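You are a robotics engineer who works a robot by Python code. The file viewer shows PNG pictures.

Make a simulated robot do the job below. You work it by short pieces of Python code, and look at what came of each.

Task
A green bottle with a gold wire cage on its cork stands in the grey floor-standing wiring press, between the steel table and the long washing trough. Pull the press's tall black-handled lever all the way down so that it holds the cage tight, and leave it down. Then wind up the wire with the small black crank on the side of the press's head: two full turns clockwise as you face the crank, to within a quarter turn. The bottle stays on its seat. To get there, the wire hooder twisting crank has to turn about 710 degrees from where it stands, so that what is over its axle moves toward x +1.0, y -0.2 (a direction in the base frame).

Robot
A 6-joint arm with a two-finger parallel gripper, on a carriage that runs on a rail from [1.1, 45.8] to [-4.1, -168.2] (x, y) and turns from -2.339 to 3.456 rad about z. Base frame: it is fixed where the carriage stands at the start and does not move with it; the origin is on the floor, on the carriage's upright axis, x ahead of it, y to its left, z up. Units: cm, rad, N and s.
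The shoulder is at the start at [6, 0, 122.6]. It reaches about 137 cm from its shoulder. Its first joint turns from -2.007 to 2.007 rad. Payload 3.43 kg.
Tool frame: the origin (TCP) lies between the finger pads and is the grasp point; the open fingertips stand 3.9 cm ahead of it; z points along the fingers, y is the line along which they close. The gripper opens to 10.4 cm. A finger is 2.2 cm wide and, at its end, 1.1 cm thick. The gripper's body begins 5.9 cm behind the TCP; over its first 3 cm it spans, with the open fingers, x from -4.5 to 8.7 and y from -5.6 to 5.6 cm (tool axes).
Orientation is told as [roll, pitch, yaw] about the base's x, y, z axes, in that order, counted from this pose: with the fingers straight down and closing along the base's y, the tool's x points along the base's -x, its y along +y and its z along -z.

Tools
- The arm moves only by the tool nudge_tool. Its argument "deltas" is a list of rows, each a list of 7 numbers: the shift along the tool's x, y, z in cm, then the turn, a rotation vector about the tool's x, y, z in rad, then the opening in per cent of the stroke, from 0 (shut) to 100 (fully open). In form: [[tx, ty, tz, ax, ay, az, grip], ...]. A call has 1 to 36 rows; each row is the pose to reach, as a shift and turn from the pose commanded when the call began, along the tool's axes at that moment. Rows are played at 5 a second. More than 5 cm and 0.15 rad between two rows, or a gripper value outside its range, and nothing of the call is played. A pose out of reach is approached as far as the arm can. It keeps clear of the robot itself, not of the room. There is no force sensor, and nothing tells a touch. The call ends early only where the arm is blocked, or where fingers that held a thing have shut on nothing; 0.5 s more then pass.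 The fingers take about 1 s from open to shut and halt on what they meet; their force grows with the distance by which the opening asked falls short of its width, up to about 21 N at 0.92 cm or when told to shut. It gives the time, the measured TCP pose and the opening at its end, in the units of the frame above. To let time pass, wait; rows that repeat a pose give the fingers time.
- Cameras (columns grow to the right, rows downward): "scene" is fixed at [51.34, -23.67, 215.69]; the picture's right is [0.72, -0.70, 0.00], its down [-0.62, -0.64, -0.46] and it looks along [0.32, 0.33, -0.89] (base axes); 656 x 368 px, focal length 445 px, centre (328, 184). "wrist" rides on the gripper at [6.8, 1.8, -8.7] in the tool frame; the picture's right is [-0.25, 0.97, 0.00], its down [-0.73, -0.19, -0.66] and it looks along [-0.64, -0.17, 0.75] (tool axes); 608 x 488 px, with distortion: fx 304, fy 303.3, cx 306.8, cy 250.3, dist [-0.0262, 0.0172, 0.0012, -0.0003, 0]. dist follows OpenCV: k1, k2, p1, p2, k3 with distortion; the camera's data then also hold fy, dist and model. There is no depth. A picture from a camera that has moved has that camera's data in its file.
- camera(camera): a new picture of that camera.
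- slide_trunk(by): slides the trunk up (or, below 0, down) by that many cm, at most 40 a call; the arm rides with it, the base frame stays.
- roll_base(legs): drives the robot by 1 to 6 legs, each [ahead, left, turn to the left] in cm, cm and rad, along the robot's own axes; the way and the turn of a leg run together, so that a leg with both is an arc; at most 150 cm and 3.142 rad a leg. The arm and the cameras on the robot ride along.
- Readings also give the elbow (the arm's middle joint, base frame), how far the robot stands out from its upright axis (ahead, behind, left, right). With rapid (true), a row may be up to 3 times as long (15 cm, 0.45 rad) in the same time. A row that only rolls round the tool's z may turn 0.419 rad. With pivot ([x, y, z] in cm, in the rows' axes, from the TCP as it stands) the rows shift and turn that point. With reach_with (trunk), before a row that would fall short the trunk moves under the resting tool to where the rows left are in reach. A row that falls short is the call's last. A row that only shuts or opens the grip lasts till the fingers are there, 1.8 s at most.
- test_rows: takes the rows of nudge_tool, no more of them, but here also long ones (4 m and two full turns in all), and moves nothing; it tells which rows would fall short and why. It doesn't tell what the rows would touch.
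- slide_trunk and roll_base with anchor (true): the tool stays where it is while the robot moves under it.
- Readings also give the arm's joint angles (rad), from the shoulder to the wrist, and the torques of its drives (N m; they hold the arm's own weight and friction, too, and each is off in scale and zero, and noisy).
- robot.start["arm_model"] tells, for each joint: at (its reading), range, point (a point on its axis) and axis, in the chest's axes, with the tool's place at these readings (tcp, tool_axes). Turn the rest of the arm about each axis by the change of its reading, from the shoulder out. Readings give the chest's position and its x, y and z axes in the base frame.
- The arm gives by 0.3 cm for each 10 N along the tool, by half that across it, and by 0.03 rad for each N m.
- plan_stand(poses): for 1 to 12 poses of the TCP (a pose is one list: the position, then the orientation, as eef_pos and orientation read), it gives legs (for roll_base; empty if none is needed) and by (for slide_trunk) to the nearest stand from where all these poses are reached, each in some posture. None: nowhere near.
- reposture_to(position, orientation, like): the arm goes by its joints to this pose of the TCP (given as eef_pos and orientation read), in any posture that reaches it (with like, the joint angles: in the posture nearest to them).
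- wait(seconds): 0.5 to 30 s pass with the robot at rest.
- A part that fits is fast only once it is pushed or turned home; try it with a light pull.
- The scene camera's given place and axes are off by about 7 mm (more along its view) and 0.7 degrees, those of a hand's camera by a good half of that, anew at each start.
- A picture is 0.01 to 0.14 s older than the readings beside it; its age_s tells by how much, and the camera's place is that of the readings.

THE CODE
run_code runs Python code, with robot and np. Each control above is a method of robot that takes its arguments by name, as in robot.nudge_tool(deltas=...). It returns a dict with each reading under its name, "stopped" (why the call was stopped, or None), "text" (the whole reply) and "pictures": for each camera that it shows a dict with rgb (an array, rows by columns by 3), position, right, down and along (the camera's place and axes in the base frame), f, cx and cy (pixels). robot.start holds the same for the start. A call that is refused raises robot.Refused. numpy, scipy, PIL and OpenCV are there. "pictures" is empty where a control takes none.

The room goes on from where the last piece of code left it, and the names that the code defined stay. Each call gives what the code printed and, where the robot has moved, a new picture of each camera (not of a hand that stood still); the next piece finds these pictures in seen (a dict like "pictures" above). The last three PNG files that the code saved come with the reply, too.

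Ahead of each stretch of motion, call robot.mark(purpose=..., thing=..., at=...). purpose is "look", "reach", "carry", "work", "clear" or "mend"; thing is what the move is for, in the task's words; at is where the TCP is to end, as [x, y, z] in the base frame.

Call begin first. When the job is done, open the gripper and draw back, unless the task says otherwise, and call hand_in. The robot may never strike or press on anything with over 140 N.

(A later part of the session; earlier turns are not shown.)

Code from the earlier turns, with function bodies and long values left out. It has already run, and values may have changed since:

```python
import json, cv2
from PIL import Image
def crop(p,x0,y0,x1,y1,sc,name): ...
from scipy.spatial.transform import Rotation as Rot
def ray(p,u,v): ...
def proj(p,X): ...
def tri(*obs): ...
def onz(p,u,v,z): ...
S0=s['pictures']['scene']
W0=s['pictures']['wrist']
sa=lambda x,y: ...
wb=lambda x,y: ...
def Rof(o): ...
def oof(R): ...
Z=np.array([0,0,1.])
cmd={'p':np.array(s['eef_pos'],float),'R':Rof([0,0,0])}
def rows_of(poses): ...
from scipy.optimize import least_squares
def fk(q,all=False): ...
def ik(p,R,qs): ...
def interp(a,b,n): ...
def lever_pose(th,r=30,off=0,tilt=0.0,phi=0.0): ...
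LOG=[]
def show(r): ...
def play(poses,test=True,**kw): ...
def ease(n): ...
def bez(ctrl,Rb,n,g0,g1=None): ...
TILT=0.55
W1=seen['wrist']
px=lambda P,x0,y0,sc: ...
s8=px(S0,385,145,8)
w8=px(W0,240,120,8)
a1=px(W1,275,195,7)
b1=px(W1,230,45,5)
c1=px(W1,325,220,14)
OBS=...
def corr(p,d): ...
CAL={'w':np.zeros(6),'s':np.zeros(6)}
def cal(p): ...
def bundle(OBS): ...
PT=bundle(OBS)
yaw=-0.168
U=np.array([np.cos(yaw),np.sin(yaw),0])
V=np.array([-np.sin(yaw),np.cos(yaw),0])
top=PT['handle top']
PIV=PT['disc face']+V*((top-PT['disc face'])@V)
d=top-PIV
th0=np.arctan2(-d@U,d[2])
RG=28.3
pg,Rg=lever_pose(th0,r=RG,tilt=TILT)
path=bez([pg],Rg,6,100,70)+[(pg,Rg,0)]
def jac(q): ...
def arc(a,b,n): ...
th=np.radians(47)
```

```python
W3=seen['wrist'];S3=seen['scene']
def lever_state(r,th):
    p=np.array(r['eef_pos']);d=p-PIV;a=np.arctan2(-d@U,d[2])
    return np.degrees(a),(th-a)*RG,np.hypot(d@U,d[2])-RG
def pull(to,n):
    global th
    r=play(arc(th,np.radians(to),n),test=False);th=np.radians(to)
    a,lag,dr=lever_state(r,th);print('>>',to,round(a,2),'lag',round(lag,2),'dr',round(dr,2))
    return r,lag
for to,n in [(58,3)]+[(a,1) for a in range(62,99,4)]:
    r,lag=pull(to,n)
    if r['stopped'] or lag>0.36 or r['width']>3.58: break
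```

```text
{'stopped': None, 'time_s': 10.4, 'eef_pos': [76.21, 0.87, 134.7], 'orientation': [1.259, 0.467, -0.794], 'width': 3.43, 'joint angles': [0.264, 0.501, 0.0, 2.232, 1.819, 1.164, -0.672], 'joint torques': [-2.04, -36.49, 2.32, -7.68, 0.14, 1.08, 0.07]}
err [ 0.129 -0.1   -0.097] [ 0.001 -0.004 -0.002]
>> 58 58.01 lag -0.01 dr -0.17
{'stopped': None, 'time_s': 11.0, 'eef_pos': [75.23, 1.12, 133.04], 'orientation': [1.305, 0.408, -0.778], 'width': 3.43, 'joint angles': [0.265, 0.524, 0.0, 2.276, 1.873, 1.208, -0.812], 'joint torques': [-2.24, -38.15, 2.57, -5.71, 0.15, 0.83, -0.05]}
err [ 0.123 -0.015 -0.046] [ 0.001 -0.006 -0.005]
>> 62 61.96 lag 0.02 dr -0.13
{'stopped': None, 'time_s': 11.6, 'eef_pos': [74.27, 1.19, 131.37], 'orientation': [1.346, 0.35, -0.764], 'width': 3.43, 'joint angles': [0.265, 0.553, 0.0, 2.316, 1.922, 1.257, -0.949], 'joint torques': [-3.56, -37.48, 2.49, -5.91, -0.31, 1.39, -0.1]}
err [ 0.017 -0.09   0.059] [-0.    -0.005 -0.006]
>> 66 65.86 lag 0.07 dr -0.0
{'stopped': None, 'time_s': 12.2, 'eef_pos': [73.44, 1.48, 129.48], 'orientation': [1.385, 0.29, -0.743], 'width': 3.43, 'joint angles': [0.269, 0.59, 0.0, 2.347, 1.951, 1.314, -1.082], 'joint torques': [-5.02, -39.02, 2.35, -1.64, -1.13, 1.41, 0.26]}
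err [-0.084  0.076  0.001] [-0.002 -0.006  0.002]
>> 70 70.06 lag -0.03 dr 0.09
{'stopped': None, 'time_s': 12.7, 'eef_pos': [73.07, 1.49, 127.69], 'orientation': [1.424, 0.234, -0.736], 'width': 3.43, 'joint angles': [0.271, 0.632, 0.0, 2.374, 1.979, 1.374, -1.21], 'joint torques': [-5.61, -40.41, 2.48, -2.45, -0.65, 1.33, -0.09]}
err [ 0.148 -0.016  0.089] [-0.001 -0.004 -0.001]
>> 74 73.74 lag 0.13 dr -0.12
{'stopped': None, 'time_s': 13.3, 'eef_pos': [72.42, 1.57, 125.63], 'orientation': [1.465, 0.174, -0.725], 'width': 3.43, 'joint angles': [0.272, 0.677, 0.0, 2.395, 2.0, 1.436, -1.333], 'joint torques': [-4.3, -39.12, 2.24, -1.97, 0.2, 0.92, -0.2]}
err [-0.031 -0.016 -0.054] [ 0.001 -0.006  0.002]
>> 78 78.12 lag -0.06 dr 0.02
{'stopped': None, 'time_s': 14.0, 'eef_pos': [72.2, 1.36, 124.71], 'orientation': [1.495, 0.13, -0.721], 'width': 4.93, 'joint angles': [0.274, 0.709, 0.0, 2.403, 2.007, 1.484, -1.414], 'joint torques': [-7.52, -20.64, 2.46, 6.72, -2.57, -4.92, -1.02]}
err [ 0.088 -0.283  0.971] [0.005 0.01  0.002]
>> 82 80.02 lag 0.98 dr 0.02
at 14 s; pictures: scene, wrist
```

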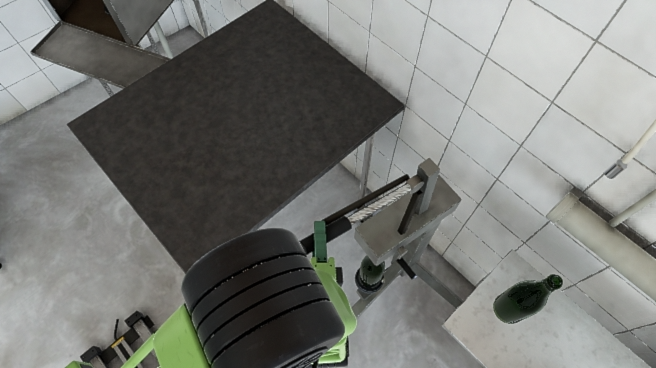

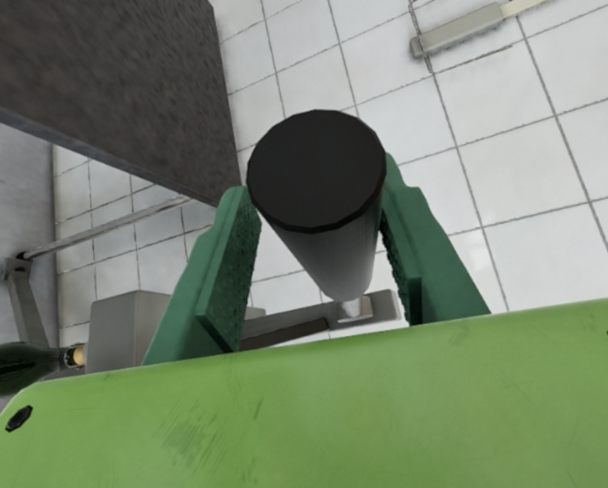

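```python
W4=seen['wrist'];S4=seen['scene']
crop(W4,0,270,200,400,6,'a.png')
crop(S4,340,150,470,310,7,'b.png')
crop(S4,385,240,425,290,20,'c.png')
def crank_R(tilt):
    z=np.cos(tilt)*V-np.sin(tilt)*Z; x=np.cos(tilt)*Z+np.sin(tilt)*V
    return np.stack([x,np.cross(z,x),z],1)
H=(PT['crank root']+PT['crank tip'])/2
pr,Rr=lever_pose(np.radians(78.5),r=RG,tilt=TILT,off=10)
for tl in (0.35,.5,.7,.9):
    Rc=crank_R(tl);q=np.array(r['joint angles']);cur=(cmd['p'],cmd['R'])
    L=[(pr,Rr),(H-11*Rc[:,2],Rc),(H,Rc),(H+6*Z-6*U,Rc),(H+12*Z,Rc),(H+6*Z+6*U,Rc)]
    print(tl)
    for P in L:
        for x in interp(cur,P,6): q=ik(*x,q)
        cur=P;F=fk(q,True)[2];print('  ',P[0],q,F[5],F[3])
    print(robot.test_rows(deltas=rows_of([(*P,70) for P in L]))['text'])
```

```text
0.35
   [ 65.926  -5.955 126.484] [ 0.448  0.654  0.     2.47   1.83   1.462 -1.381] [ 52.036 -22.147 128.719] [ 47.104 -19.781 174.632]
   [ 91.077 -23.275  94.169] [0.486 1.249 0.    1.409 1.132 1.403 0.465] [ 87.707 -43.141 101.524] [ 65.162 -31.244 140.099]
   [ 92.804 -13.087  90.397] [0.376 1.277 0.    1.461 1.242 1.329 0.407] [ 89.435 -32.953  97.752] [ 68.65  -24.75  138.231]
   [ 86.889 -12.084  96.397] [0.391 1.159 0.    1.665 1.25  1.307 0.321] [ 83.52  -31.95  103.752] [ 66.166 -24.803 146.009]
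   [ 92.804 -13.087 102.397] [0.376 1.124 0.    1.534 1.225 1.356 0.485] [ 89.435 -32.953 109.752] [ 65.712 -23.59  148.319]
   [ 98.72  -14.091  96.397] [0.363 1.25  0.    1.323 1.219 1.379 0.568] [ 95.351 -33.956 103.752] [ 68.553 -23.779 140.031]
would fall short: row 1, 2, 3, 4, 5, 6 (row 1: the arm would meet the robot's body; short by 4.4 cm and 0.017 rad; another posture of the arm reaches the last pose; with reach_with the robot looks for a place from which the rows are in reach)
0.5
   [ 65.926  -5.955 126.484] [ 0.448  0.654  0.     2.47   1.83   1.462 -1.381] [ 52.036 -22.147 128.719] [ 47.104 -19.781 174.632]
   [ 91.19  -22.605  95.67 ] [0.465 1.188 0.    1.455 1.074 1.268 0.5  ] [ 88.043 -41.164 105.954] [ 64.738 -29.478 144.141]
   [ 92.804 -13.087  90.397] [0.361 1.236 0.    1.491 1.187 1.191 0.44 ] [ 89.657 -31.646 100.68 ] [ 68.366 -23.598 140.928]
   [ 86.889 -12.084  96.397] [0.375 1.119 0.    1.688 1.206 1.166 0.357] [ 83.741 -30.643 106.68 ] [ 65.618 -23.505 148.615]
   [ 92.804 -13.087 102.397] [0.361 1.086 0.    1.552 1.156 1.226 0.527] [ 89.657 -31.646 112.68 ] [ 65.094 -22.361 150.738]
   [ 98.72  -14.091  96.397] [0.349 1.211 0.    1.349 1.141 1.252 0.605] [ 95.572 -32.65  106.68 ] [ 68.199 -22.678 142.586]
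would fall short: row 1, 2, 3, 4, 5 (row 1: the arm would meet the robot's body; short by 4.4 cm and 0.017 rad; another posture of the arm reaches the last pose; with reach_with the robot looks for a place from which the rows are in reach)
0.7
   [ 65.926  -5.955 126.484] [ 0.448  0.654  0.     2.47   1.83   1.462 -1.381] [ 52.036 -22.147 128.719] [ 47.104 -19.781 174.632]
   [ 91.398 -21.382  97.483] [0.426 1.114 0.    1.509 0.986 1.09  0.571] [ 88.654 -37.557 111.301] [ 64.217 -26.459 148.952]
   [ 92.804 -13.087  90.397] [0.335 1.188 0.    1.526 1.101 1.008 0.505] [ 90.061 -29.262 104.215] [ 68.058 -21.608 144.155]
   [ 86.889 -12.084  96.397] [0.347 1.07  0.    1.716 1.133 0.981 0.425] [ 84.146 -28.259 110.215] [ 64.994 -21.338 151.727]
   [ 92.804 -13.087 102.397] [0.335 1.04  0.    1.574 1.048 1.056 0.608] [ 90.061 -29.262 116.215] [ 64.385 -20.33  153.617]
   [ 98.72  -14.091  96.397] [0.324 1.165 0.    1.379 1.023 1.087 0.679] [ 95.977 -30.265 110.215] [ 67.805 -20.795 145.635]
would fall short: row 1, 2, 3 (row 1: the arm would meet the robot's body; short by 4.4 cm and 0.017 rad; another posture of the arm reaches the last pose; with reach_with the robot looks for a place from which the rows are in reach)
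0.9
   [ 65.926  -5.955 126.484] [ 0.448  0.654  0.     2.47   1.83   1.462 -1.381] [ 52.036 -22.147 128.719] [ 47.104 -19.781 174.632]
   [ 91.661 -19.829  99.013] [0.376 1.05  0.    1.553 0.871 0.919 0.683] [ 89.432 -32.975 115.816] [ 63.803 -22.851 152.946]
   [ 92.804 -13.087  90.397] [0.301 1.146 0.    1.555 0.986 0.832 0.608] [ 90.575 -26.233 107.199] [ 67.859 -19.192 146.852]
   [ 86.889 -12.084  96.397] [0.31  1.028 0.    1.739 1.031 0.8   0.529] [ 84.659 -25.23  113.199] [ 64.528 -18.777 154.321]
   [ 92.804 -13.087 102.397] [0.301 1.001 0.    1.591 0.91  0.896 0.725] [ 90.575 -26.233 119.199] [ 63.847 -17.948 156.008]
   [ 98.72  -14.091  96.397] [0.292 1.126 0.    1.403 0.877 0.932 0.791] [ 96.49  -27.236 113.199] [ 67.53  -18.525 148.175]
would fall short: row 1, 2, 3 (row 1: the arm would meet the robot's body; short by 4.4 cm and 0.017 rad; another posture of the arm reaches the last pose; with reach_with the robot looks for a place from which the rows are in reach)
at 17 s; pictures: scene, wrist, a.png, b.png, c.png
```

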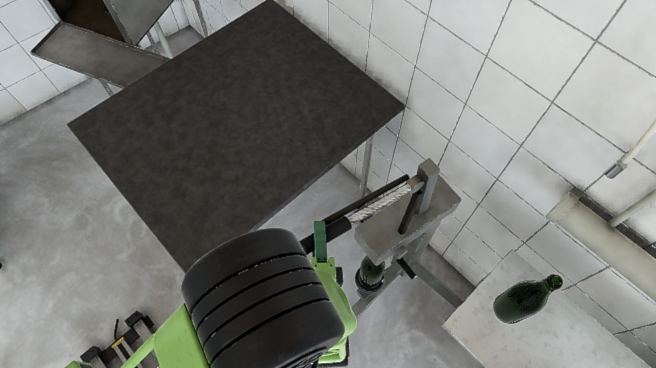

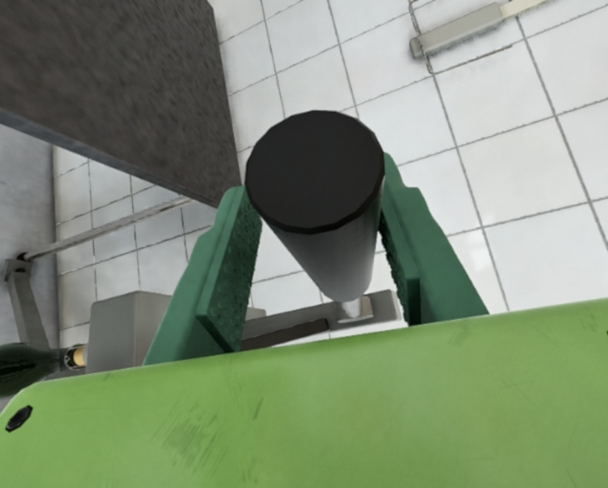

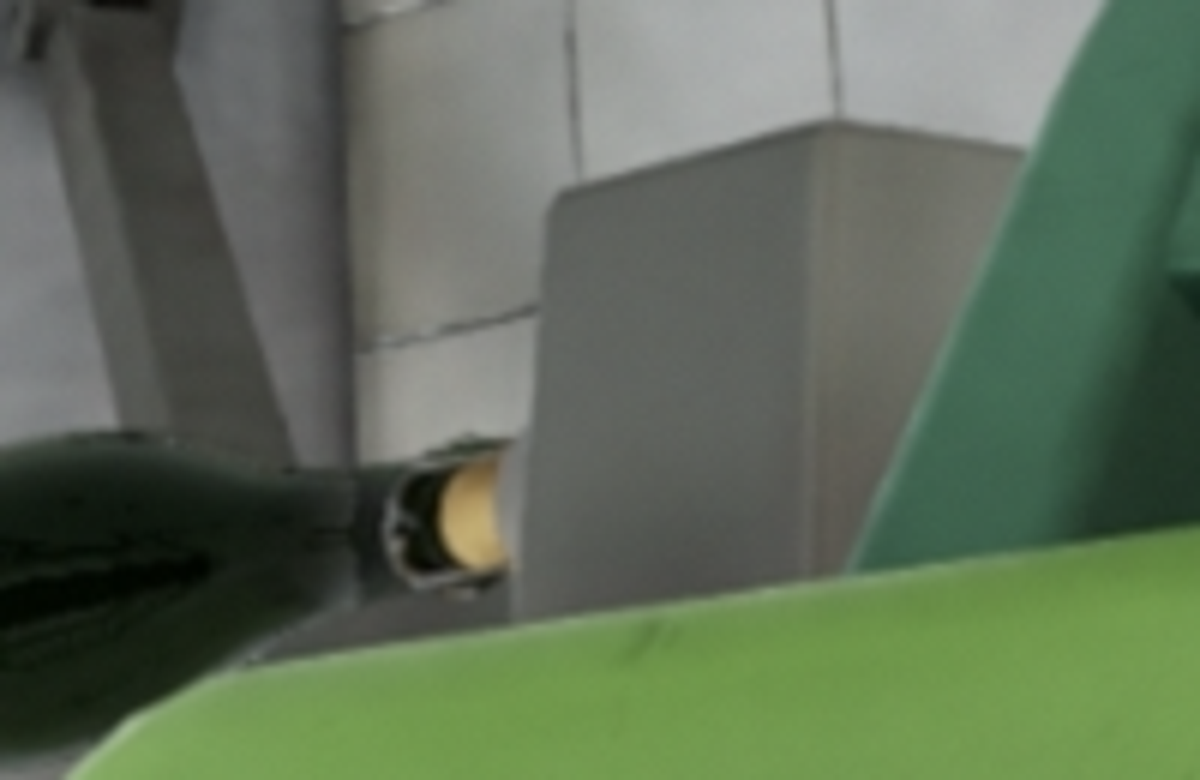

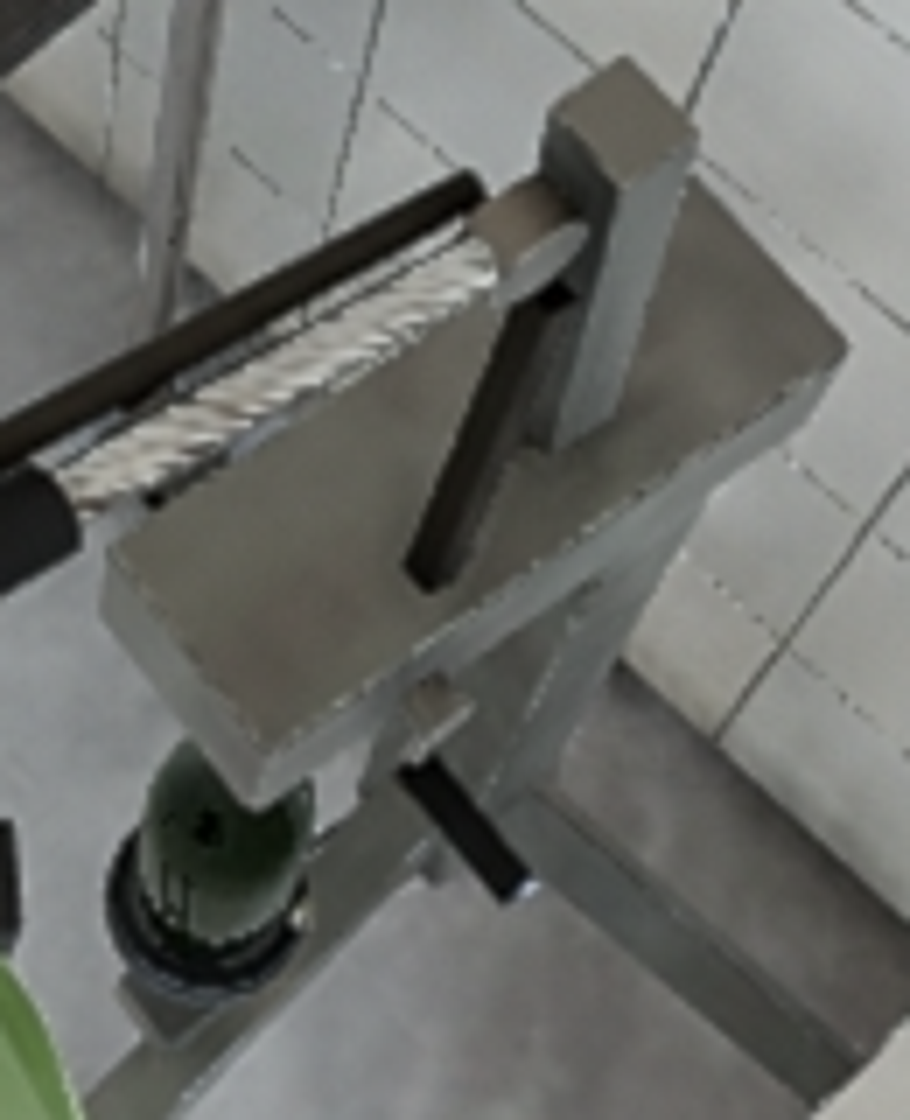

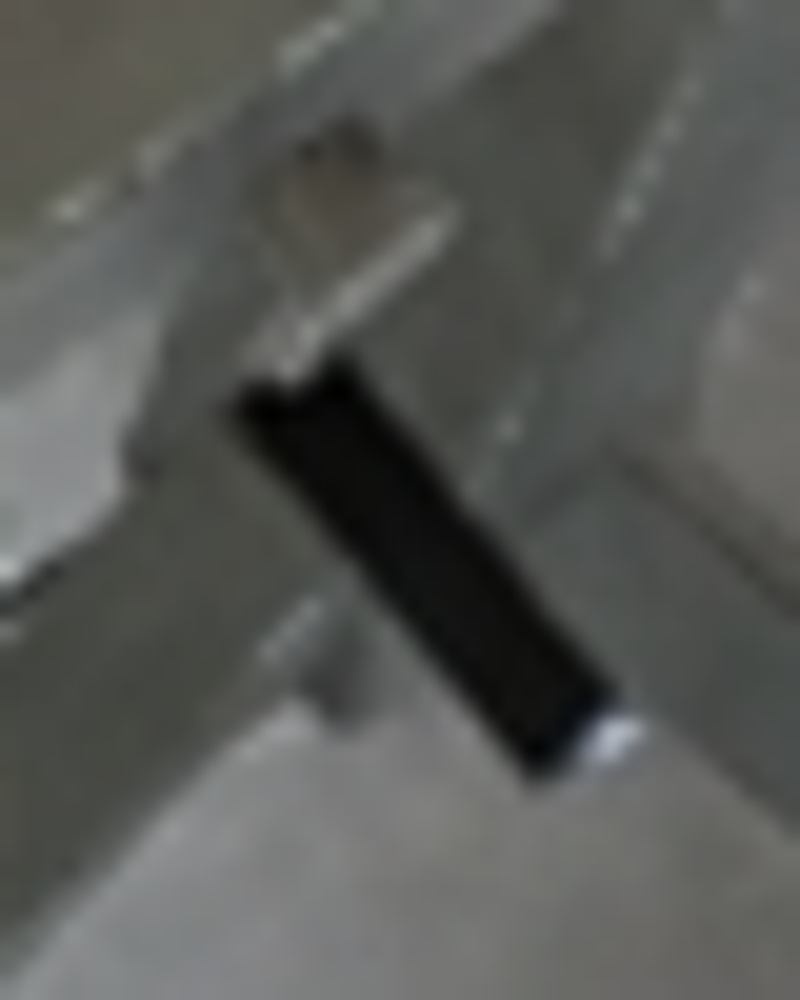

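```python
pl,Rl=lever_pose(np.radians(78.8),r=RG,tilt=TILT)
Rc=crank_R(0.55)
Hc=PT['crank tip']+2.3*V;Hc[2]=90.4
pre=Hc-10*Rc[:,2]
rv=Rot.from_matrix(Rl.T@Rc).as_rotvec()
A=[(*lever_pose(np.radians(80),r=RG,tilt=TILT),70),(pl,Rl,70),(pl-1.0*V,Rl,70),(pl-4*V,Rl,70),(pl-7.5*V+.5*U,Rl,70),(pl-10.5*V+1.5*U-.7*Z,Rl@Rot.from_rotvec(rv*.06).as_matrix(),70)]
sv=dict(cmd);cmd['p'],cmd['R']=A[-1][:2]
B=bez([A[-1][0]-10*V+6*U-8*Z,pre],Rc,14,70,55);cmd.update(sv)
t=robot.test_rows(deltas=rows_of(A+B))['text'];print(t)
for p,R,g in B: print(np.array([p@U,p@V,p[2]]),max((p+R@np.array(c))@V for c in ([0,5,3.9],[0,-5,3.9],[8.7,5.6,-5.9],[8.7,-5.6,-5.9])))
print('head side v',PT['hf-']@V,'tip',PT['crank tip']@V,'lever',PIV@V)
if 'every row' in t:
    robot.mark(purpose='clear',thing="press's tall black-handled lever",at=list(map(float,A[-1][0])))
    r=play(A,test=False)
```

```text
would fall short: row 5, 6, 7, 8, 9, 10, 11, 12, 13, 14, 15, 16, 17, 18, 19, 20 (row 5: the arm would meet the robot's body; short by 1.9 cm and 0.0 rad; no clear posture reaches the last pose from here; with reach_with the robot looks for a place from which the rows are in reach)
[ 73.119   2.336 123.885] 5.661182713813972
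[ 73.864   1.293 122.883] 4.61805338702306
[ 74.828   0.129 121.58 ] 3.4538523773074314
[ 76.015  -1.079 119.966] 2.2454814997185797
[ 77.422  -2.263 118.043] 1.0620770088939293
[ 79.036  -3.363 115.828] -0.03831849826349561
[ 80.83   -4.336 113.354] -1.011133294956727
[ 82.766  -5.152 110.676] -1.8266928519178196
[ 84.791  -5.796 107.865] -2.4706952798822344
[ 86.84   -6.269 105.016] -2.9437358871144537
[ 88.832  -6.585 102.238] -3.2598808519850238
[90.681 -6.769 99.657] -3.44429001059888
[92.291 -6.855 97.406] -3.529888759475041
[93.562 -6.878 95.627] -3.5530890732776133
head side v 8.373747957776965 tip -0.6526894887146273 lever 13.6780063284515
at 20 s; pictures: scene, wrist
```

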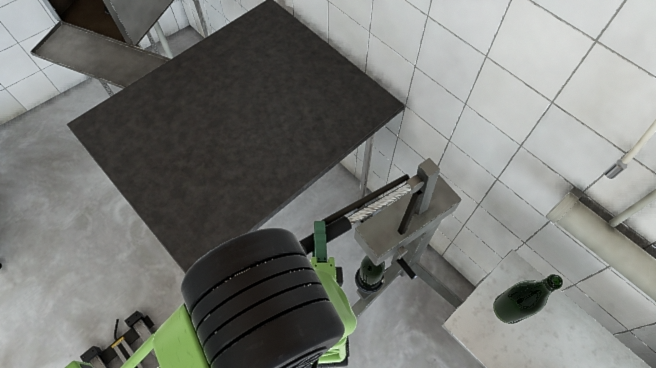

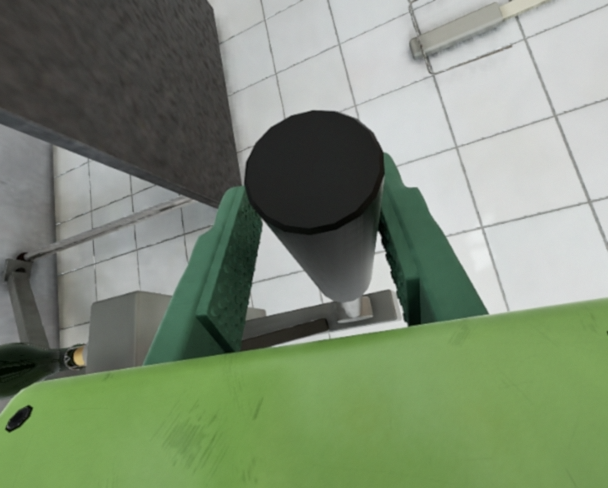

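```python
def uvz(p): return np.array([p@U,p@V,p[2]])
def W(u,v,z): return u*U+v*V+z*Z
def gpts(g):
    w=10.4*g/200;P=[]
    for sy in(-1,1):
        for y in (w,w+1.1):
            for x in(-1.1,1.1):
                for z in np.linspace(-5.9,3.9,11):P.append([x,sy*y,z])
    for x in np.linspace(-4.5,8.7,8):
        for y in np.linspace(-5.6,5.6,8):
            for z in(-5.9,-9,-12):P.append([x,y,z])
    return np.array(P)
eL=np.cos(np.radians(78.5))*Z-np.sin(np.radians(78.5))*U
def segd(P,a,b):
    t=np.clip((P-a)@(b-a)/((b-a)@(b-a)),0,1);return np.linalg.norm(P-a-t[:,None]*(b-a),axis=1).min()
def clear(p,R,g):
    P=p+gpts(g)@R.T;Q=np.stack([P@U,P@V,P[:,2]],1)
    lo,hi=np.array([86.6,8.3,89]),np.array([117,19,98.6])
    return np.array([segd(P,PIV,PIV+32.3*eL)-1.8,np.linalg.norm(np.maximum(0,np.maximum(lo-Q,Q-hi)),axis=1).min(),segd(P,PT['crank tip'],PT['crank root'])-.8])
qn=np.array(LOG[-1]['joint angles'])
Rc=crank_R(0.8);Hc=PT['crank tip']+2.5*V;Hc[2]=90.4
qa=ik(pl,Rl,qn)
K1=(pl-8*V-4.5*eL,lever_pose(np.radians(77),tilt=.85)[1]);q1=ik(*K1,qa)
qe=ik(Hc,Rc,np.array([.32,1.16,0,1.54,1.05,.9,.55]))
print(qa,q1,qe)
from scipy.interpolate import PchipInterpolator
sp=PchipInterpolator([0,.22,1],np.array([qa,q1,qe]))
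for t in np.linspace(0,1,21):
    p,R=fk(sp(t));c=p+R@np.array([6.8,1.8,-8.7]);d=R.T@(PT['crank root']+2*Z-c)
    print(round(t,2),uvz(p),clear(p,R,75),'cam',uvz(c),np.degrees([np.arctan2(-d[0],d[2]),np.arcsin(d[1]/np.linalg.norm(d))]))
print(robot.test_rows(deltas=rows_of([(*fk(sp(t)),75) for t in np.linspace(0,1,21)]))['text'])
```

```text
[ 0.271  0.685  0.     2.4    2.003  1.445 -1.352] [ 0.342  0.676  0.     2.393  2.223  1.357 -1.362] [0.327 1.166 0.    1.542 1.042 0.922 0.548]
0.0 [ 71.086  13.678 125.297] [ 1.954 25.181 36.566] cam [ 61.288   9.815 129.072] [ 64.232 -37.377]
0.05 [ 72.661  11.351 125.311] [ 1.895 24.224 35.361] cam [ 62.539   8.507 129.136] [ 57.065 -38.593]
0.1 [ 73.976   8.986 125.179] [ 1.9   23.381 33.958] cam [ 63.667   7.088 129.091] [ 50.111 -39.368]
0.15 [ 74.917   6.997 124.923] [ 3.004 22.669 32.904] cam [ 64.543   5.853 128.953] [ 44.304 -39.613]
0.2 [ 75.425   5.824 124.565] [ 3.792 22.097 32.144] cam [ 65.068   5.123 128.737] [ 40.631 -39.256]
0.25 [ 75.592   5.625 124.113] [ 3.836 21.603 31.625] cam [ 65.3     5.025 128.457] [ 39.524 -38.34 ]
0.3 [ 75.978   5.563 123.501] [ 3.644 20.894 30.917] cam [ 65.798   4.948 128.1  ] [ 39.39  -37.134]
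0.35 [ 76.627   5.539 122.72 ] [ 3.351 19.949 29.98 ] cam [ 66.612   4.825 127.656] [ 39.935 -35.677]
0.4 [ 77.511   5.556 121.764] [ 3.082 18.777 28.827] cam [ 67.726   4.659 127.113] [ 41.036 -33.951]
0.45 [ 78.6     5.615 120.623] [ 2.897 17.395 27.47 ] cam [ 69.121   4.455 126.452] [ 42.545 -31.924]
0.5 [ 79.855   5.711 119.281] [ 2.887 15.817 25.921] cam [ 70.778   4.215 125.648] [ 44.294 -29.559]
0.55 [ 81.237   5.831 117.722] [ 2.958 14.058 24.19 ] cam [ 72.675   3.942 124.672] [ 46.096 -26.827]
0.6 [ 82.702   5.959 115.923] [ 3.534 12.117 22.28 ] cam [ 74.789   3.644 123.486] [ 47.752 -23.726]
0.65 [ 84.207   6.065 113.859] [ 4.745  9.988 20.199] cam [ 77.094   3.326 122.049] [ 49.05  -20.282]
0.7 [ 85.709   6.114 111.506] [ 5.856  7.655 17.944] cam [ 79.558   3.001 120.318] [ 49.764 -16.561]
0.75 [ 87.173   6.056 108.837] [ 6.389  5.099 15.502] cam [ 82.147   2.677 118.244] [ 49.634 -12.679]
0.8 [ 88.571   5.834 105.831] [ 7.389  2.295 12.757] cam [ 84.816   2.358 115.78 ] [48.329 -8.824]
0.85 [ 89.892   5.377 102.475] [9.098 0.15  9.714] cam [ 87.518   2.036 112.885] [45.376 -5.32 ]
0.9 [91.14   4.61  98.767] [11.639  0.     6.161] cam [ 90.203   1.684 109.525] [40.003 -2.801]
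0.95 [92.345  3.457 94.727] [14.971  1.156  2.545] cam [ 92.828   1.252 105.684] [30.809 -2.668]
1.0 [93.562  1.847 90.4  ] [18.49   3.013  2.948] cam [ 95.362   0.664 101.379] [14.988 -8.248]
every row is in reach
at 22 s; pictures: scene, wrist
```

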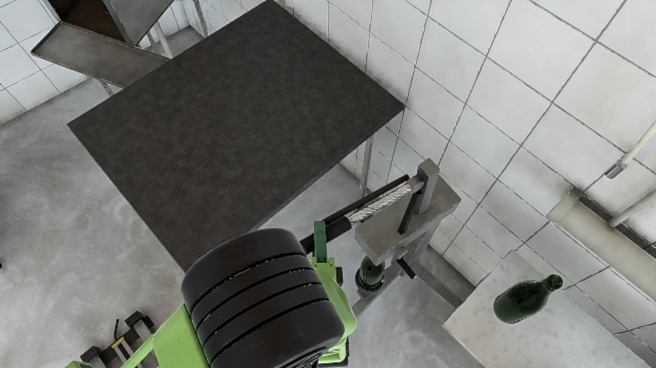

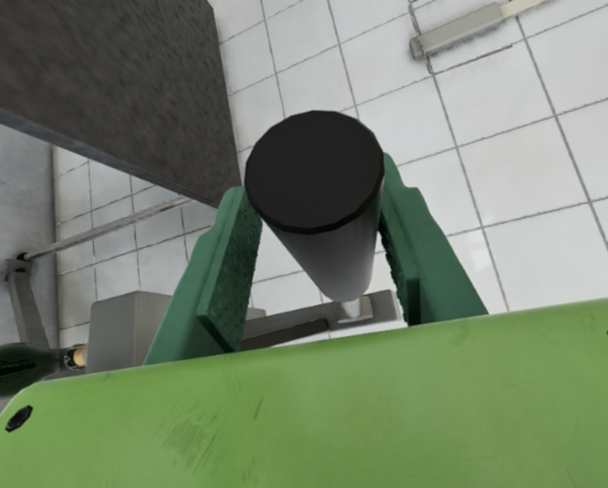

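```python
def frame(z,x):
    z=z/np.linalg.norm(z);x=x-z*(x@z);x/=np.linalg.norm(x);return np.stack([x,np.cross(z,x),z],1)
K2=(W(85,0.3,105.5),frame(W(.56,.5,-.66),W(-.15,1,.15)));q2=ik(*K2,sp(.7))
K3=(W(93.3,1.0,97.5),crank_R(.86));q3=ik(*K3,qe)
print(q2,q3)
sp=PchipInterpolator([0,.2,.68,.88,1],np.array([qa,q1,q2,q3,qe]))
ok=True
for t in np.linspace(0,1,26):
    p,R=fk(sp(t));c=p+R@np.array([6.8,1.8,-8.7]);d=R.T@(PT['crank root']+2*Z-c);cl=clear(p,R,75);ok&=cl.min()>1.7
    print(round(t,2),uvz(p),cl,'cam',uvz(c),np.degrees([np.arctan2(-d[0],d[2]),np.arcsin(d[1]/np.linalg.norm(d))]))
A=[(*lever_pose(np.radians(80),r=RG,tilt=TILT),75),(pl,Rl,75)]+[(*fk(sp(t)),75) for t in (.02,.07,.135,.2)]
B=[(*fk(sp(.2+.48*t)),75) for t in ease(12)]
t=robot.test_rows(deltas=rows_of(A+B))['text'];print(t,ok)
L=A+B;print(max(np.linalg.norm(a[0]-b[0]) for a,b in zip(L,L[1:])),max(Rot.from_matrix(a[1].T@b[1]).magnitude() for a,b in zip(L,L[1:])))
if 'every row' in t and ok:
    robot.mark(purpose='clear',thing="press's tall black-handled lever",at=list(map(float,A[-1][0])))
    r=play(A,test=False)
    if r['stopped'] is None:
        robot.mark(purpose='reach',thing="small black crank",at=list(map(float,Hc)))
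        r=play(B,test=False)
```

```text
[ 0.337  0.861  0.     2.103  2.101  0.749 -0.851] [0.327 1.065 0.    1.582 0.961 0.905 0.639]
0.0 [ 71.086  13.678 125.297] [ 1.954 25.181 36.566] cam [ 61.288   9.815 129.072] [ 64.232 -37.377]
0.04 [ 72.399  11.68  125.438] [ 1.821 24.494 35.723] cam [ 62.311   8.646 129.208] [ 58.384 -38.631]
0.08 [ 73.604   9.591 125.388] [ 1.617 23.775 34.478] cam [ 63.321   7.398 129.211] [ 52.285 -39.494]
0.12 [ 74.574   7.689 125.177] [ 2.367 23.08  33.42 ] cam [ 64.198   6.243 129.103] [ 46.659 -39.873]
0.16 [ 75.225   6.281 124.836] [ 3.553 22.442 32.562] cam [ 64.841   5.386 128.903] [ 42.295 -39.696]
0.2 [ 75.496   5.678 124.4  ] [ 3.86  21.911 31.935] cam [ 65.159   5.045 128.633] [ 39.971 -38.939]
0.24 [ 75.626   5.538 123.678] [ 3.701 21.183 31.205] cam [ 65.394   5.01  128.171] [ 38.735 -37.4  ]
0.28 [ 75.887   5.314 122.521] [ 3.309 20.032 30.045] cam [ 65.833   4.93  127.414] [ 37.256 -34.968]
0.32 [ 76.256   4.995 121.02 ] [ 3.3   18.585 28.566] cam [ 66.458   4.795 126.416] [ 35.662 -31.808]
0.36 [ 76.716   4.576 119.264] [ 3.636 16.973 26.875] cam [ 67.25    4.601 125.227] [ 34.026 -28.103]
0.4 [ 77.26    4.061 117.344] [ 4.001 15.326 25.067] cam [ 68.199   4.348 123.899] [ 32.371 -24.056]
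0.44 [ 77.894   3.463 115.344] [ 4.227 13.762 23.219] cam [ 69.299   4.039 122.482] [ 30.686 -19.894]
0.48 [ 78.637   2.808 113.344] [ 4.83  12.368 21.379] cam [ 70.551   3.686 121.026] [ 28.95  -15.868]
0.52 [ 79.515   2.133 111.412] [ 5.7   11.186 19.564] cam [ 71.958   3.301 119.579] [ 27.153 -12.255]
0.56 [ 80.561   1.487 109.608] [ 6.688 10.073 17.766] cam [ 73.527   2.905 118.192] [25.328 -9.356]
0.6 [ 81.808   0.925 107.987] [ 7.661  8.746 15.928] cam [ 75.26    2.518 116.917] [23.584 -7.49 ]
0.64 [ 83.284   0.508 106.599] [ 8.507  7.466 14.036] cam [ 77.154   2.164 115.81 ] [22.146 -6.971]
0.68 [ 85.    0.3 105.5] [ 9.138  6.233 12.174] cam [ 79.195   1.863 114.936] [21.39  -8.062]
0.72 [ 87.495   1.096 104.776] [ 9.069  4.294 10.457] cam [ 82.264   1.795 114.641] [ 25.125 -10.573]
0.76 [ 90.101   2.493 103.949] [8.813 2.36  9.305] cam [ 86.348   1.784 114.465] [ 31.783 -10.799]
0.8 [ 91.798   2.807 102.352] [9.471 1.836 8.159] cam [ 90.39    1.475 113.371] [33.242 -7.535]
0.84 [ 92.8     1.767 100.039] [11.43   3.048  6.47 ] cam [ 93.586   0.873 111.163] [27.901 -4.499]
0.88 [93.3  1.  97.5] [13.662  3.922  4.109] cam [ 95.1     0.477 108.53 ] [22.585 -4.249]
0.92 [93.407  1.104 95.02 ] [15.416  3.778  2.866] cam [ 95.39    0.469 106.012] [20.189 -5.073]
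0.96 [93.45   1.355 92.646] [16.973  3.482  2.729] cam [ 95.482   0.524 103.616] [17.582 -6.276]
1.0 [93.562  1.847 90.4  ] [18.49   3.013  2.948] cam [ 95.362   0.664 101.379] [14.988 -8.248]
every row is in reach False
3.4087519021979613 0.11022779034685612
at 24 s; pictures: scene, wrist
```

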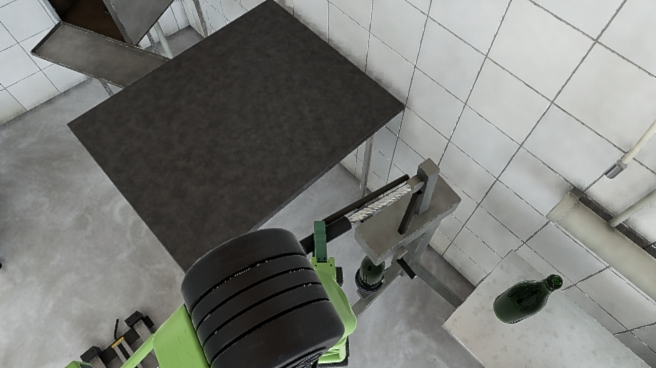

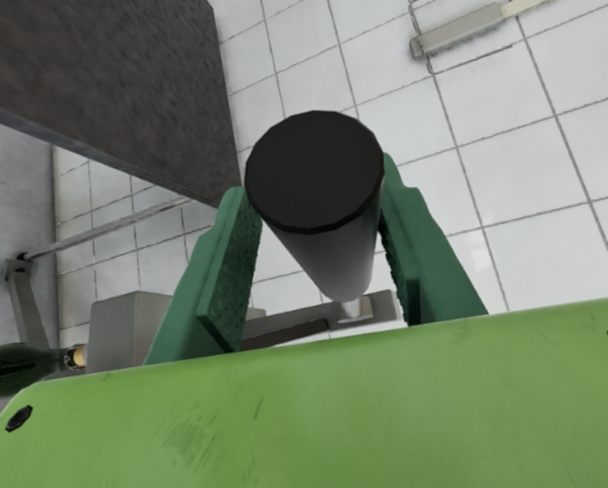

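```python
robot.mark(purpose='clear',thing="press's tall black-handled lever",at=list(map(float,A[-1][0])))
r=play(A,test=False)
if r['stopped'] is None:
    robot.mark(purpose='reach',thing="small black crank",at=list(map(float,Hc)))
    r=play(B,test=False)
```

```text
{'stopped': None, 'time_s': 25.9, 'eef_pos': [75.47, -7.06, 124.45], 'orientation': [1.401, 0.145, -1.028], 'width': 7.85, 'joint angles': [0.344, 0.677, 0.0, 2.391, 2.218, 1.358, -1.365], 'joint torques': [-2.44, -40.7, 1.63, -4.19, 0.34, 1.37, -0.19]}
err [ 0.088 -0.034  0.05 ] [-0.002 -0.004  0.003]
{'stopped': None, 'time_s': 28.7, 'eef_pos': [83.89, -13.97, 105.42], 'orientation': [0.779, 0.378, -1.366], 'width': 7.85, 'joint angles': [0.337, 0.86, 0.0, 2.101, 2.096, 0.745, -0.846], 'joint torques': [-2.33, -48.42, 2.24, -5.37, 0.4, 1.14, -0.19]}
err [ 0.037 -0.053 -0.08 ] [-0.001  0.001  0.002]
at 29 s; pictures: scene, wrist
```

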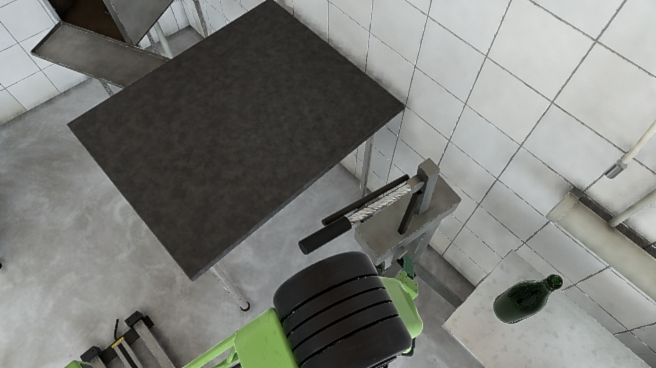

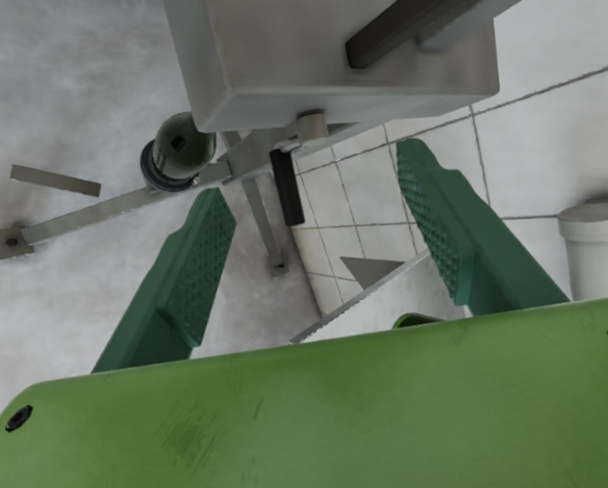

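```python
W5=seen['wrist'];S5=seen['scene']
def cropg(p,x0,y0,x1,y1,sc,name,gain=1.7):
    a=np.clip(np.asarray(p['rgb']).astype(float)*gain,0,255).astype(np.uint8)
    Image.fromarray(a).crop((x0,y0,x1,y1)).resize(((x1-x0)*sc,(y1-y0)*sc),Image.BICUBIC).save(name)
cropg(W5,250,100,350,235,8,'a.png')
cropg(W5,170,0,520,150,4,'b.png',1.4)
a=np.concatenate([np.asarray(P['rgb'])[150:260,290:450] for P in(S4,S5)],0)
Image.fromarray(a.astype(np.uint8)).resize((800,1100),Image.BICUBIC).save('c.png')
print(proj(cal(W5),[PT[k] for k in('crank root','crank tip','hf-','hb-')]))
print(proj(cal(S5),[PIV+32.35*eL]))
```

```text
[[281.043 152.875]
 [297.538 223.296]
 [227.269  86.572]
 [503.628  89.674]]
[[300.75  246.468]]
at 29 s; pictures: a.png, b.png, c.png
```

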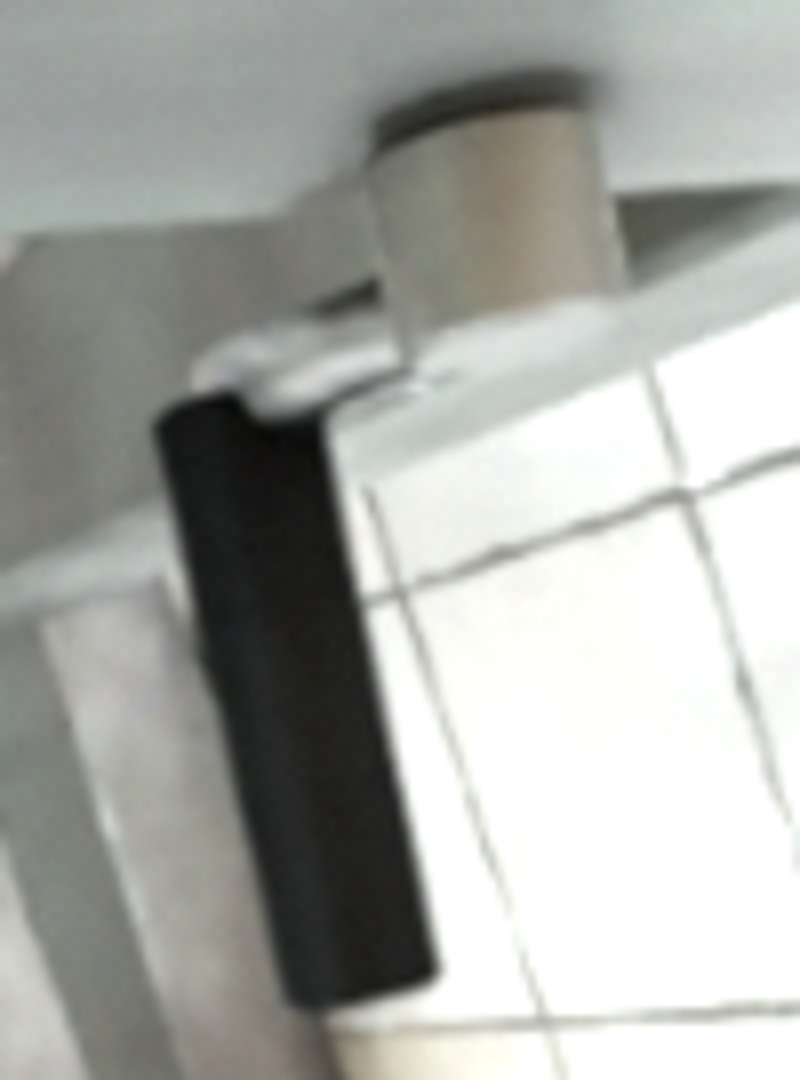

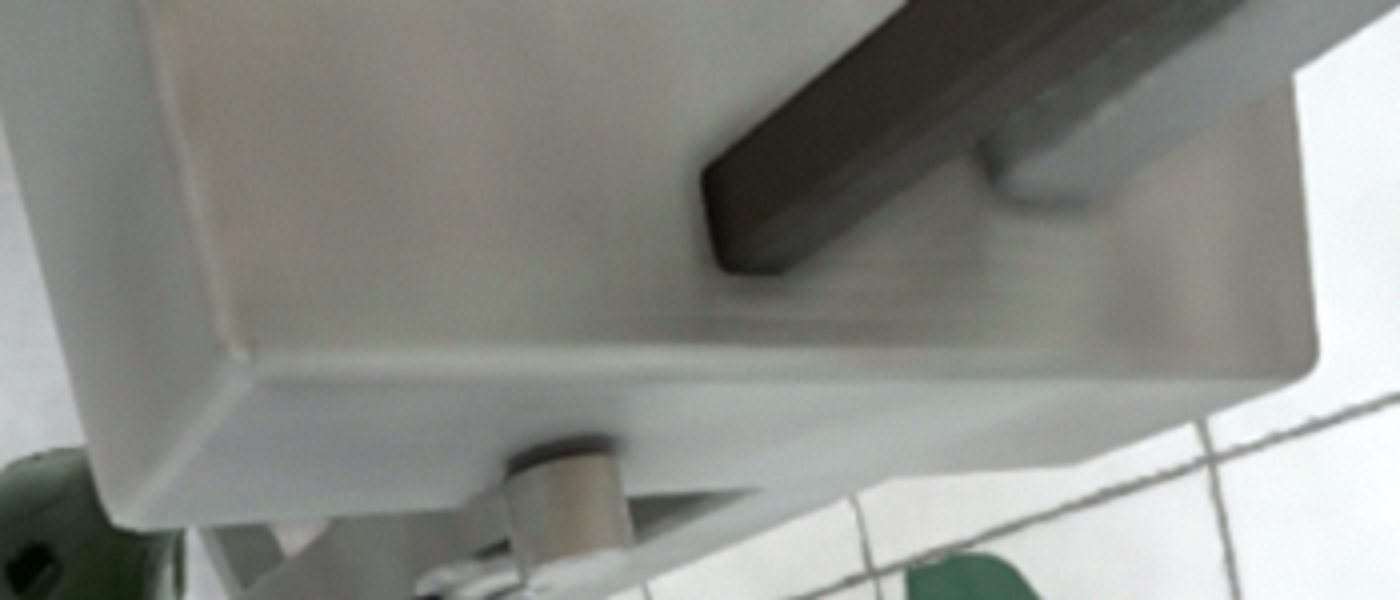

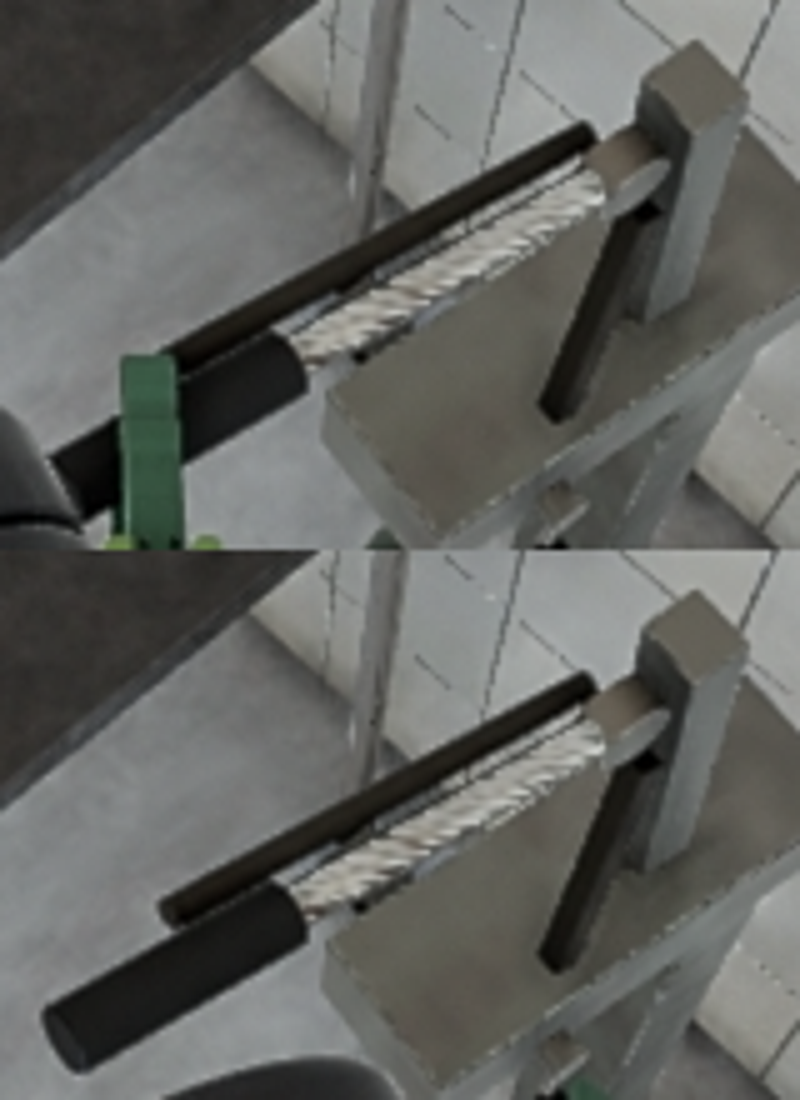

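```python
a5=px(W5,250,100,8);b5=px(W5,170,0,4);s20=px(S4,385,240,20)
OBS['crank root']+= [a5(243,415)]
OBS['crank tip']+= [a5(363,990)]
OBS['hf-']+=[b5(236,358)];OBS['hb-']+=[b5(1322,368)]
OBS['hub out']=[a5(520,335),s20(388,268),a1(372,890),w8(280,258)]
OBS['hub in']=[a5(485,150),s20(310,178),a1(363,832)]
PT=bundle(OBS)
for k in('hub out','hub in','crank root','crank tip'):print(k,uvz(PT[k]))
for a,b in (('hf-','hb-'),('hf+','hb+')):
    d=PT[b]-PT[a];print(np.arctan2(d[1],d[0]))
```

```text
{'w': array([ 0.034,  0.336, -0.038,  0.002,  0.001, -0.004]), 's': array([-0.1  ,  0.237,  0.271, -0.006,  0.001,  0.   ])} rms 0.3583206161191185
handle top [ 94.914  -2.151 151.748] [93.938 13.75 ] [-0.2 -0.2 -0.2 -0.1  0.  -0. ]
hf- [86.916 -6.28  97.994] [86.742  8.342] [ 0.5  0.  -1.6  0.1  0.2 -0.7 -0.1 -0. ]
hf+ [88.711  3.949 98.082] [86.802 18.727] [-0.3 -0.4 -0.8 -0.2  0.3 -0.2]
hb- [117.065 -11.295  98.214] [117.306   8.439] [ 0.3  0.6 -0.1  0.3 -0.1 -0.3 -0.1 -0.1]
hb+ [118.881  -0.618  97.726] [117.311  19.269] [-0.2 -0.1  0.1 -0.1]
post f- [101.374  -5.189 124.611] [100.814  11.835] [-0.  -0.1  0.   0. ]
post b- [104.674  -5.707 124.715] [104.155  11.876] [-0.1 -0.1  0.   0.1]
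post b+ [105.043  -2.226 125.281] [103.936  15.37 ] [ 0.3  0.1 -0.3  0.4  1.2  0.4]
post foot f- [104.142  -6.034  99.345] [103.685  11.464] [-0. -0.  0.  0.]
link bottom [97.117 -5.72  96.658] [96.706 10.6  ] [-0.1  0.4  0.2  0.3 -0.1 -0. ]
disc face [ 99.675  -4.172 119.866] [98.969 12.554] [ 0.  0. -0. -0.]
crank root [93.608 -9.738 89.804] [93.918  6.051] [-0.3 -0.3  0.2  0.1 -0.3 -0.8  0.1  0.4]
crank tip [ 92.358 -16.317  90.033] [93.786 -0.644] [-0.1  0.5  0.1  0.1  0.1 -0.1]
table c [139.119  27.482  85.307] [132.565  50.357] [0. 0. 0. 0.]
shelf c1 [ 90.692 -31.464  80.825] [ 94.676 -15.856] [ 0.6 -0.6 -0.1 -1.2]
rod top [ 96.558   0.156 145.089] [95.173 16.3  ] [-0.   0.4  0.2  0.2]
hub out [ 94.229 -10.122  94.413] [94.595  5.777] [ 0.1 -0.1 -0.1  0.2  0.1  0.6  0.5 -0.2]
hub in [94.535 -8.338 94.398] [94.598  7.586] [-0.  -0.1 -0.2 -0.4  0.2  0.8]
hub out [94.595  5.777 94.413]
hub in [94.598  7.586 94.398]
crank root [93.918  6.051 89.804]
crank tip [93.786 -0.644 90.033]
-0.16481805350945747
-0.150240162691023
at 29 s; pictures: none, as the robot has not moved
```

```python
CU,CZ,CR=94.6,94.4,4.53;CV=1.3
a0=np.radians(9.7)
def crank_p(a): return W(CU-CR*np.sin(a),CV,CZ-CR*np.cos(a))
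Rc=crank_R(0.8)
path=bez([W(89,0.6,101.5),W(93.8,0.8,96),crank_p(a0)],Rc,11,75,42)
q=np.array(LOG[-1]['joint angles']);m=9
for p,R,g in path:
    q=ik(p,R,q);c=clear(p,R,g);m=min(m,c.min());print(uvz(p),c,q[0])
t=robot.test_rows(deltas=rows_of(path+[(crank_p(a0+np.radians(a)),Rc,0) for a in range(0,361,20)]))['text'];print(t)
if 'every row' in t and m>1.0:
    r=play(path+[(crank_p(a0),Rc,0)],test=False)
```

```text
[ 85.692   0.35  104.8  ] [ 9.424  5.731 11.985] 0.33624846809307996
[ 86.644   0.417 103.807] [ 9.864  5.163 10.849] 0.33570522218883114
[ 87.791   0.494 102.546] [10.477  4.757  9.428] 0.33507820020845774
[ 89.046   0.58  101.053] [11.28   4.567  7.792] 0.33443121435856293
[90.306  0.675 99.378] [12.279  4.378  6.037] 0.33383027368247575
[91.465  0.777 97.586] [13.312  4.201  4.297] 0.33333260151389255
[92.428  0.886 95.756] [14.494  4.03   2.773] 0.33297707728496756
[93.137  1.    93.978] [15.774  3.868  1.785] 0.332778138125616
[93.577  1.114 92.349] [17.024  3.72   1.599] 0.3327232925964112
[93.785  1.217 90.968] [18.227  3.6    1.46 ] 0.33277421141683766
[93.837  1.3   89.935] [19.21   3.662  1.346] 0.33287254985794756
every row is in reach
{'stopped': None, 'time_s': 31.9, 'eef_pos': [92.68, -14.37, 89.83], 'orientation': [-0.002, 0.77, -1.738], 'width': 2.0, 'joint angles': [0.333, 1.175, 0.0, 1.531, 1.033, 0.925, 0.552], 'joint torques': [-1.84, -59.67, 2.45, -10.15, 1.28, 0.79, -0.12]}
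err [-0.053  0.039 -0.105] [-0.001  0.002  0.002]
at 32 s; pictures: scene, wrist
```

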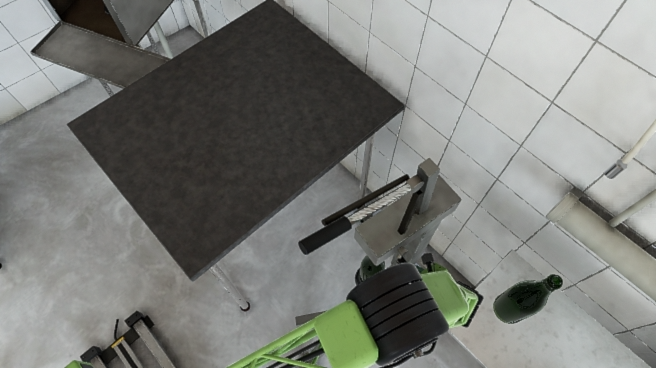

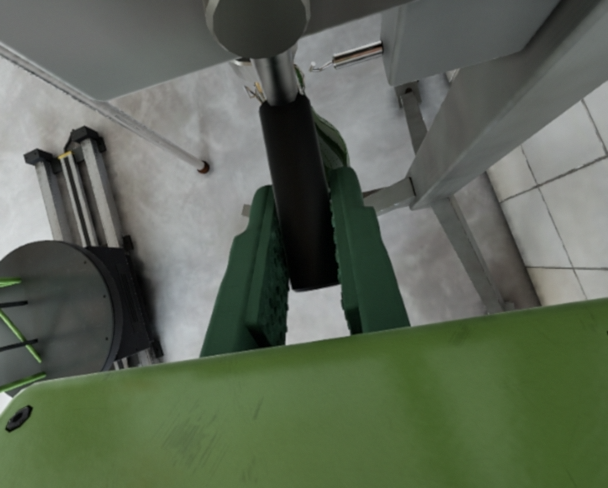

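```python
W6=seen['wrist']
def overlay(P,name,a,box=(170,0,420,320),sc=4):
    im=np.clip(np.asarray(P['rgb']).astype(float)*1.7,0,255).astype(np.uint8)[box[1]:box[3],box[0]:box[2]]
    im=cv2.resize(im,None,fx=sc,fy=sc,interpolation=cv2.INTER_CUBIC)
    h=uvz(crank_p(a));T=np.linspace(0,2*np.pi,24)
    for (u,v,z,rr) in ((CU,5.78,CZ,1.35),(h[0],6.05,h[2],1.0),(h[0],-.64,h[2],1.0)):
        for x,y in proj(cal(P),[W(u+rr*np.cos(t),v,z+rr*np.sin(t)) for t in T]):
            cv2.circle(im,(int((x+.5-box[0])*sc),int((y+.5-box[1])*sc)),2,(255,0,0),-1)
    Image.fromarray(im).save(name)
overlay(W6,'a.png',a0)
print(proj(cal(W6),[PT['hub out'],PT['crank root'],PT['crank tip']]))
```

```text
[[261.545  20.914]
 [282.487 113.613]
 [309.249 288.   ]]
at 32 s; pictures: a.png
```

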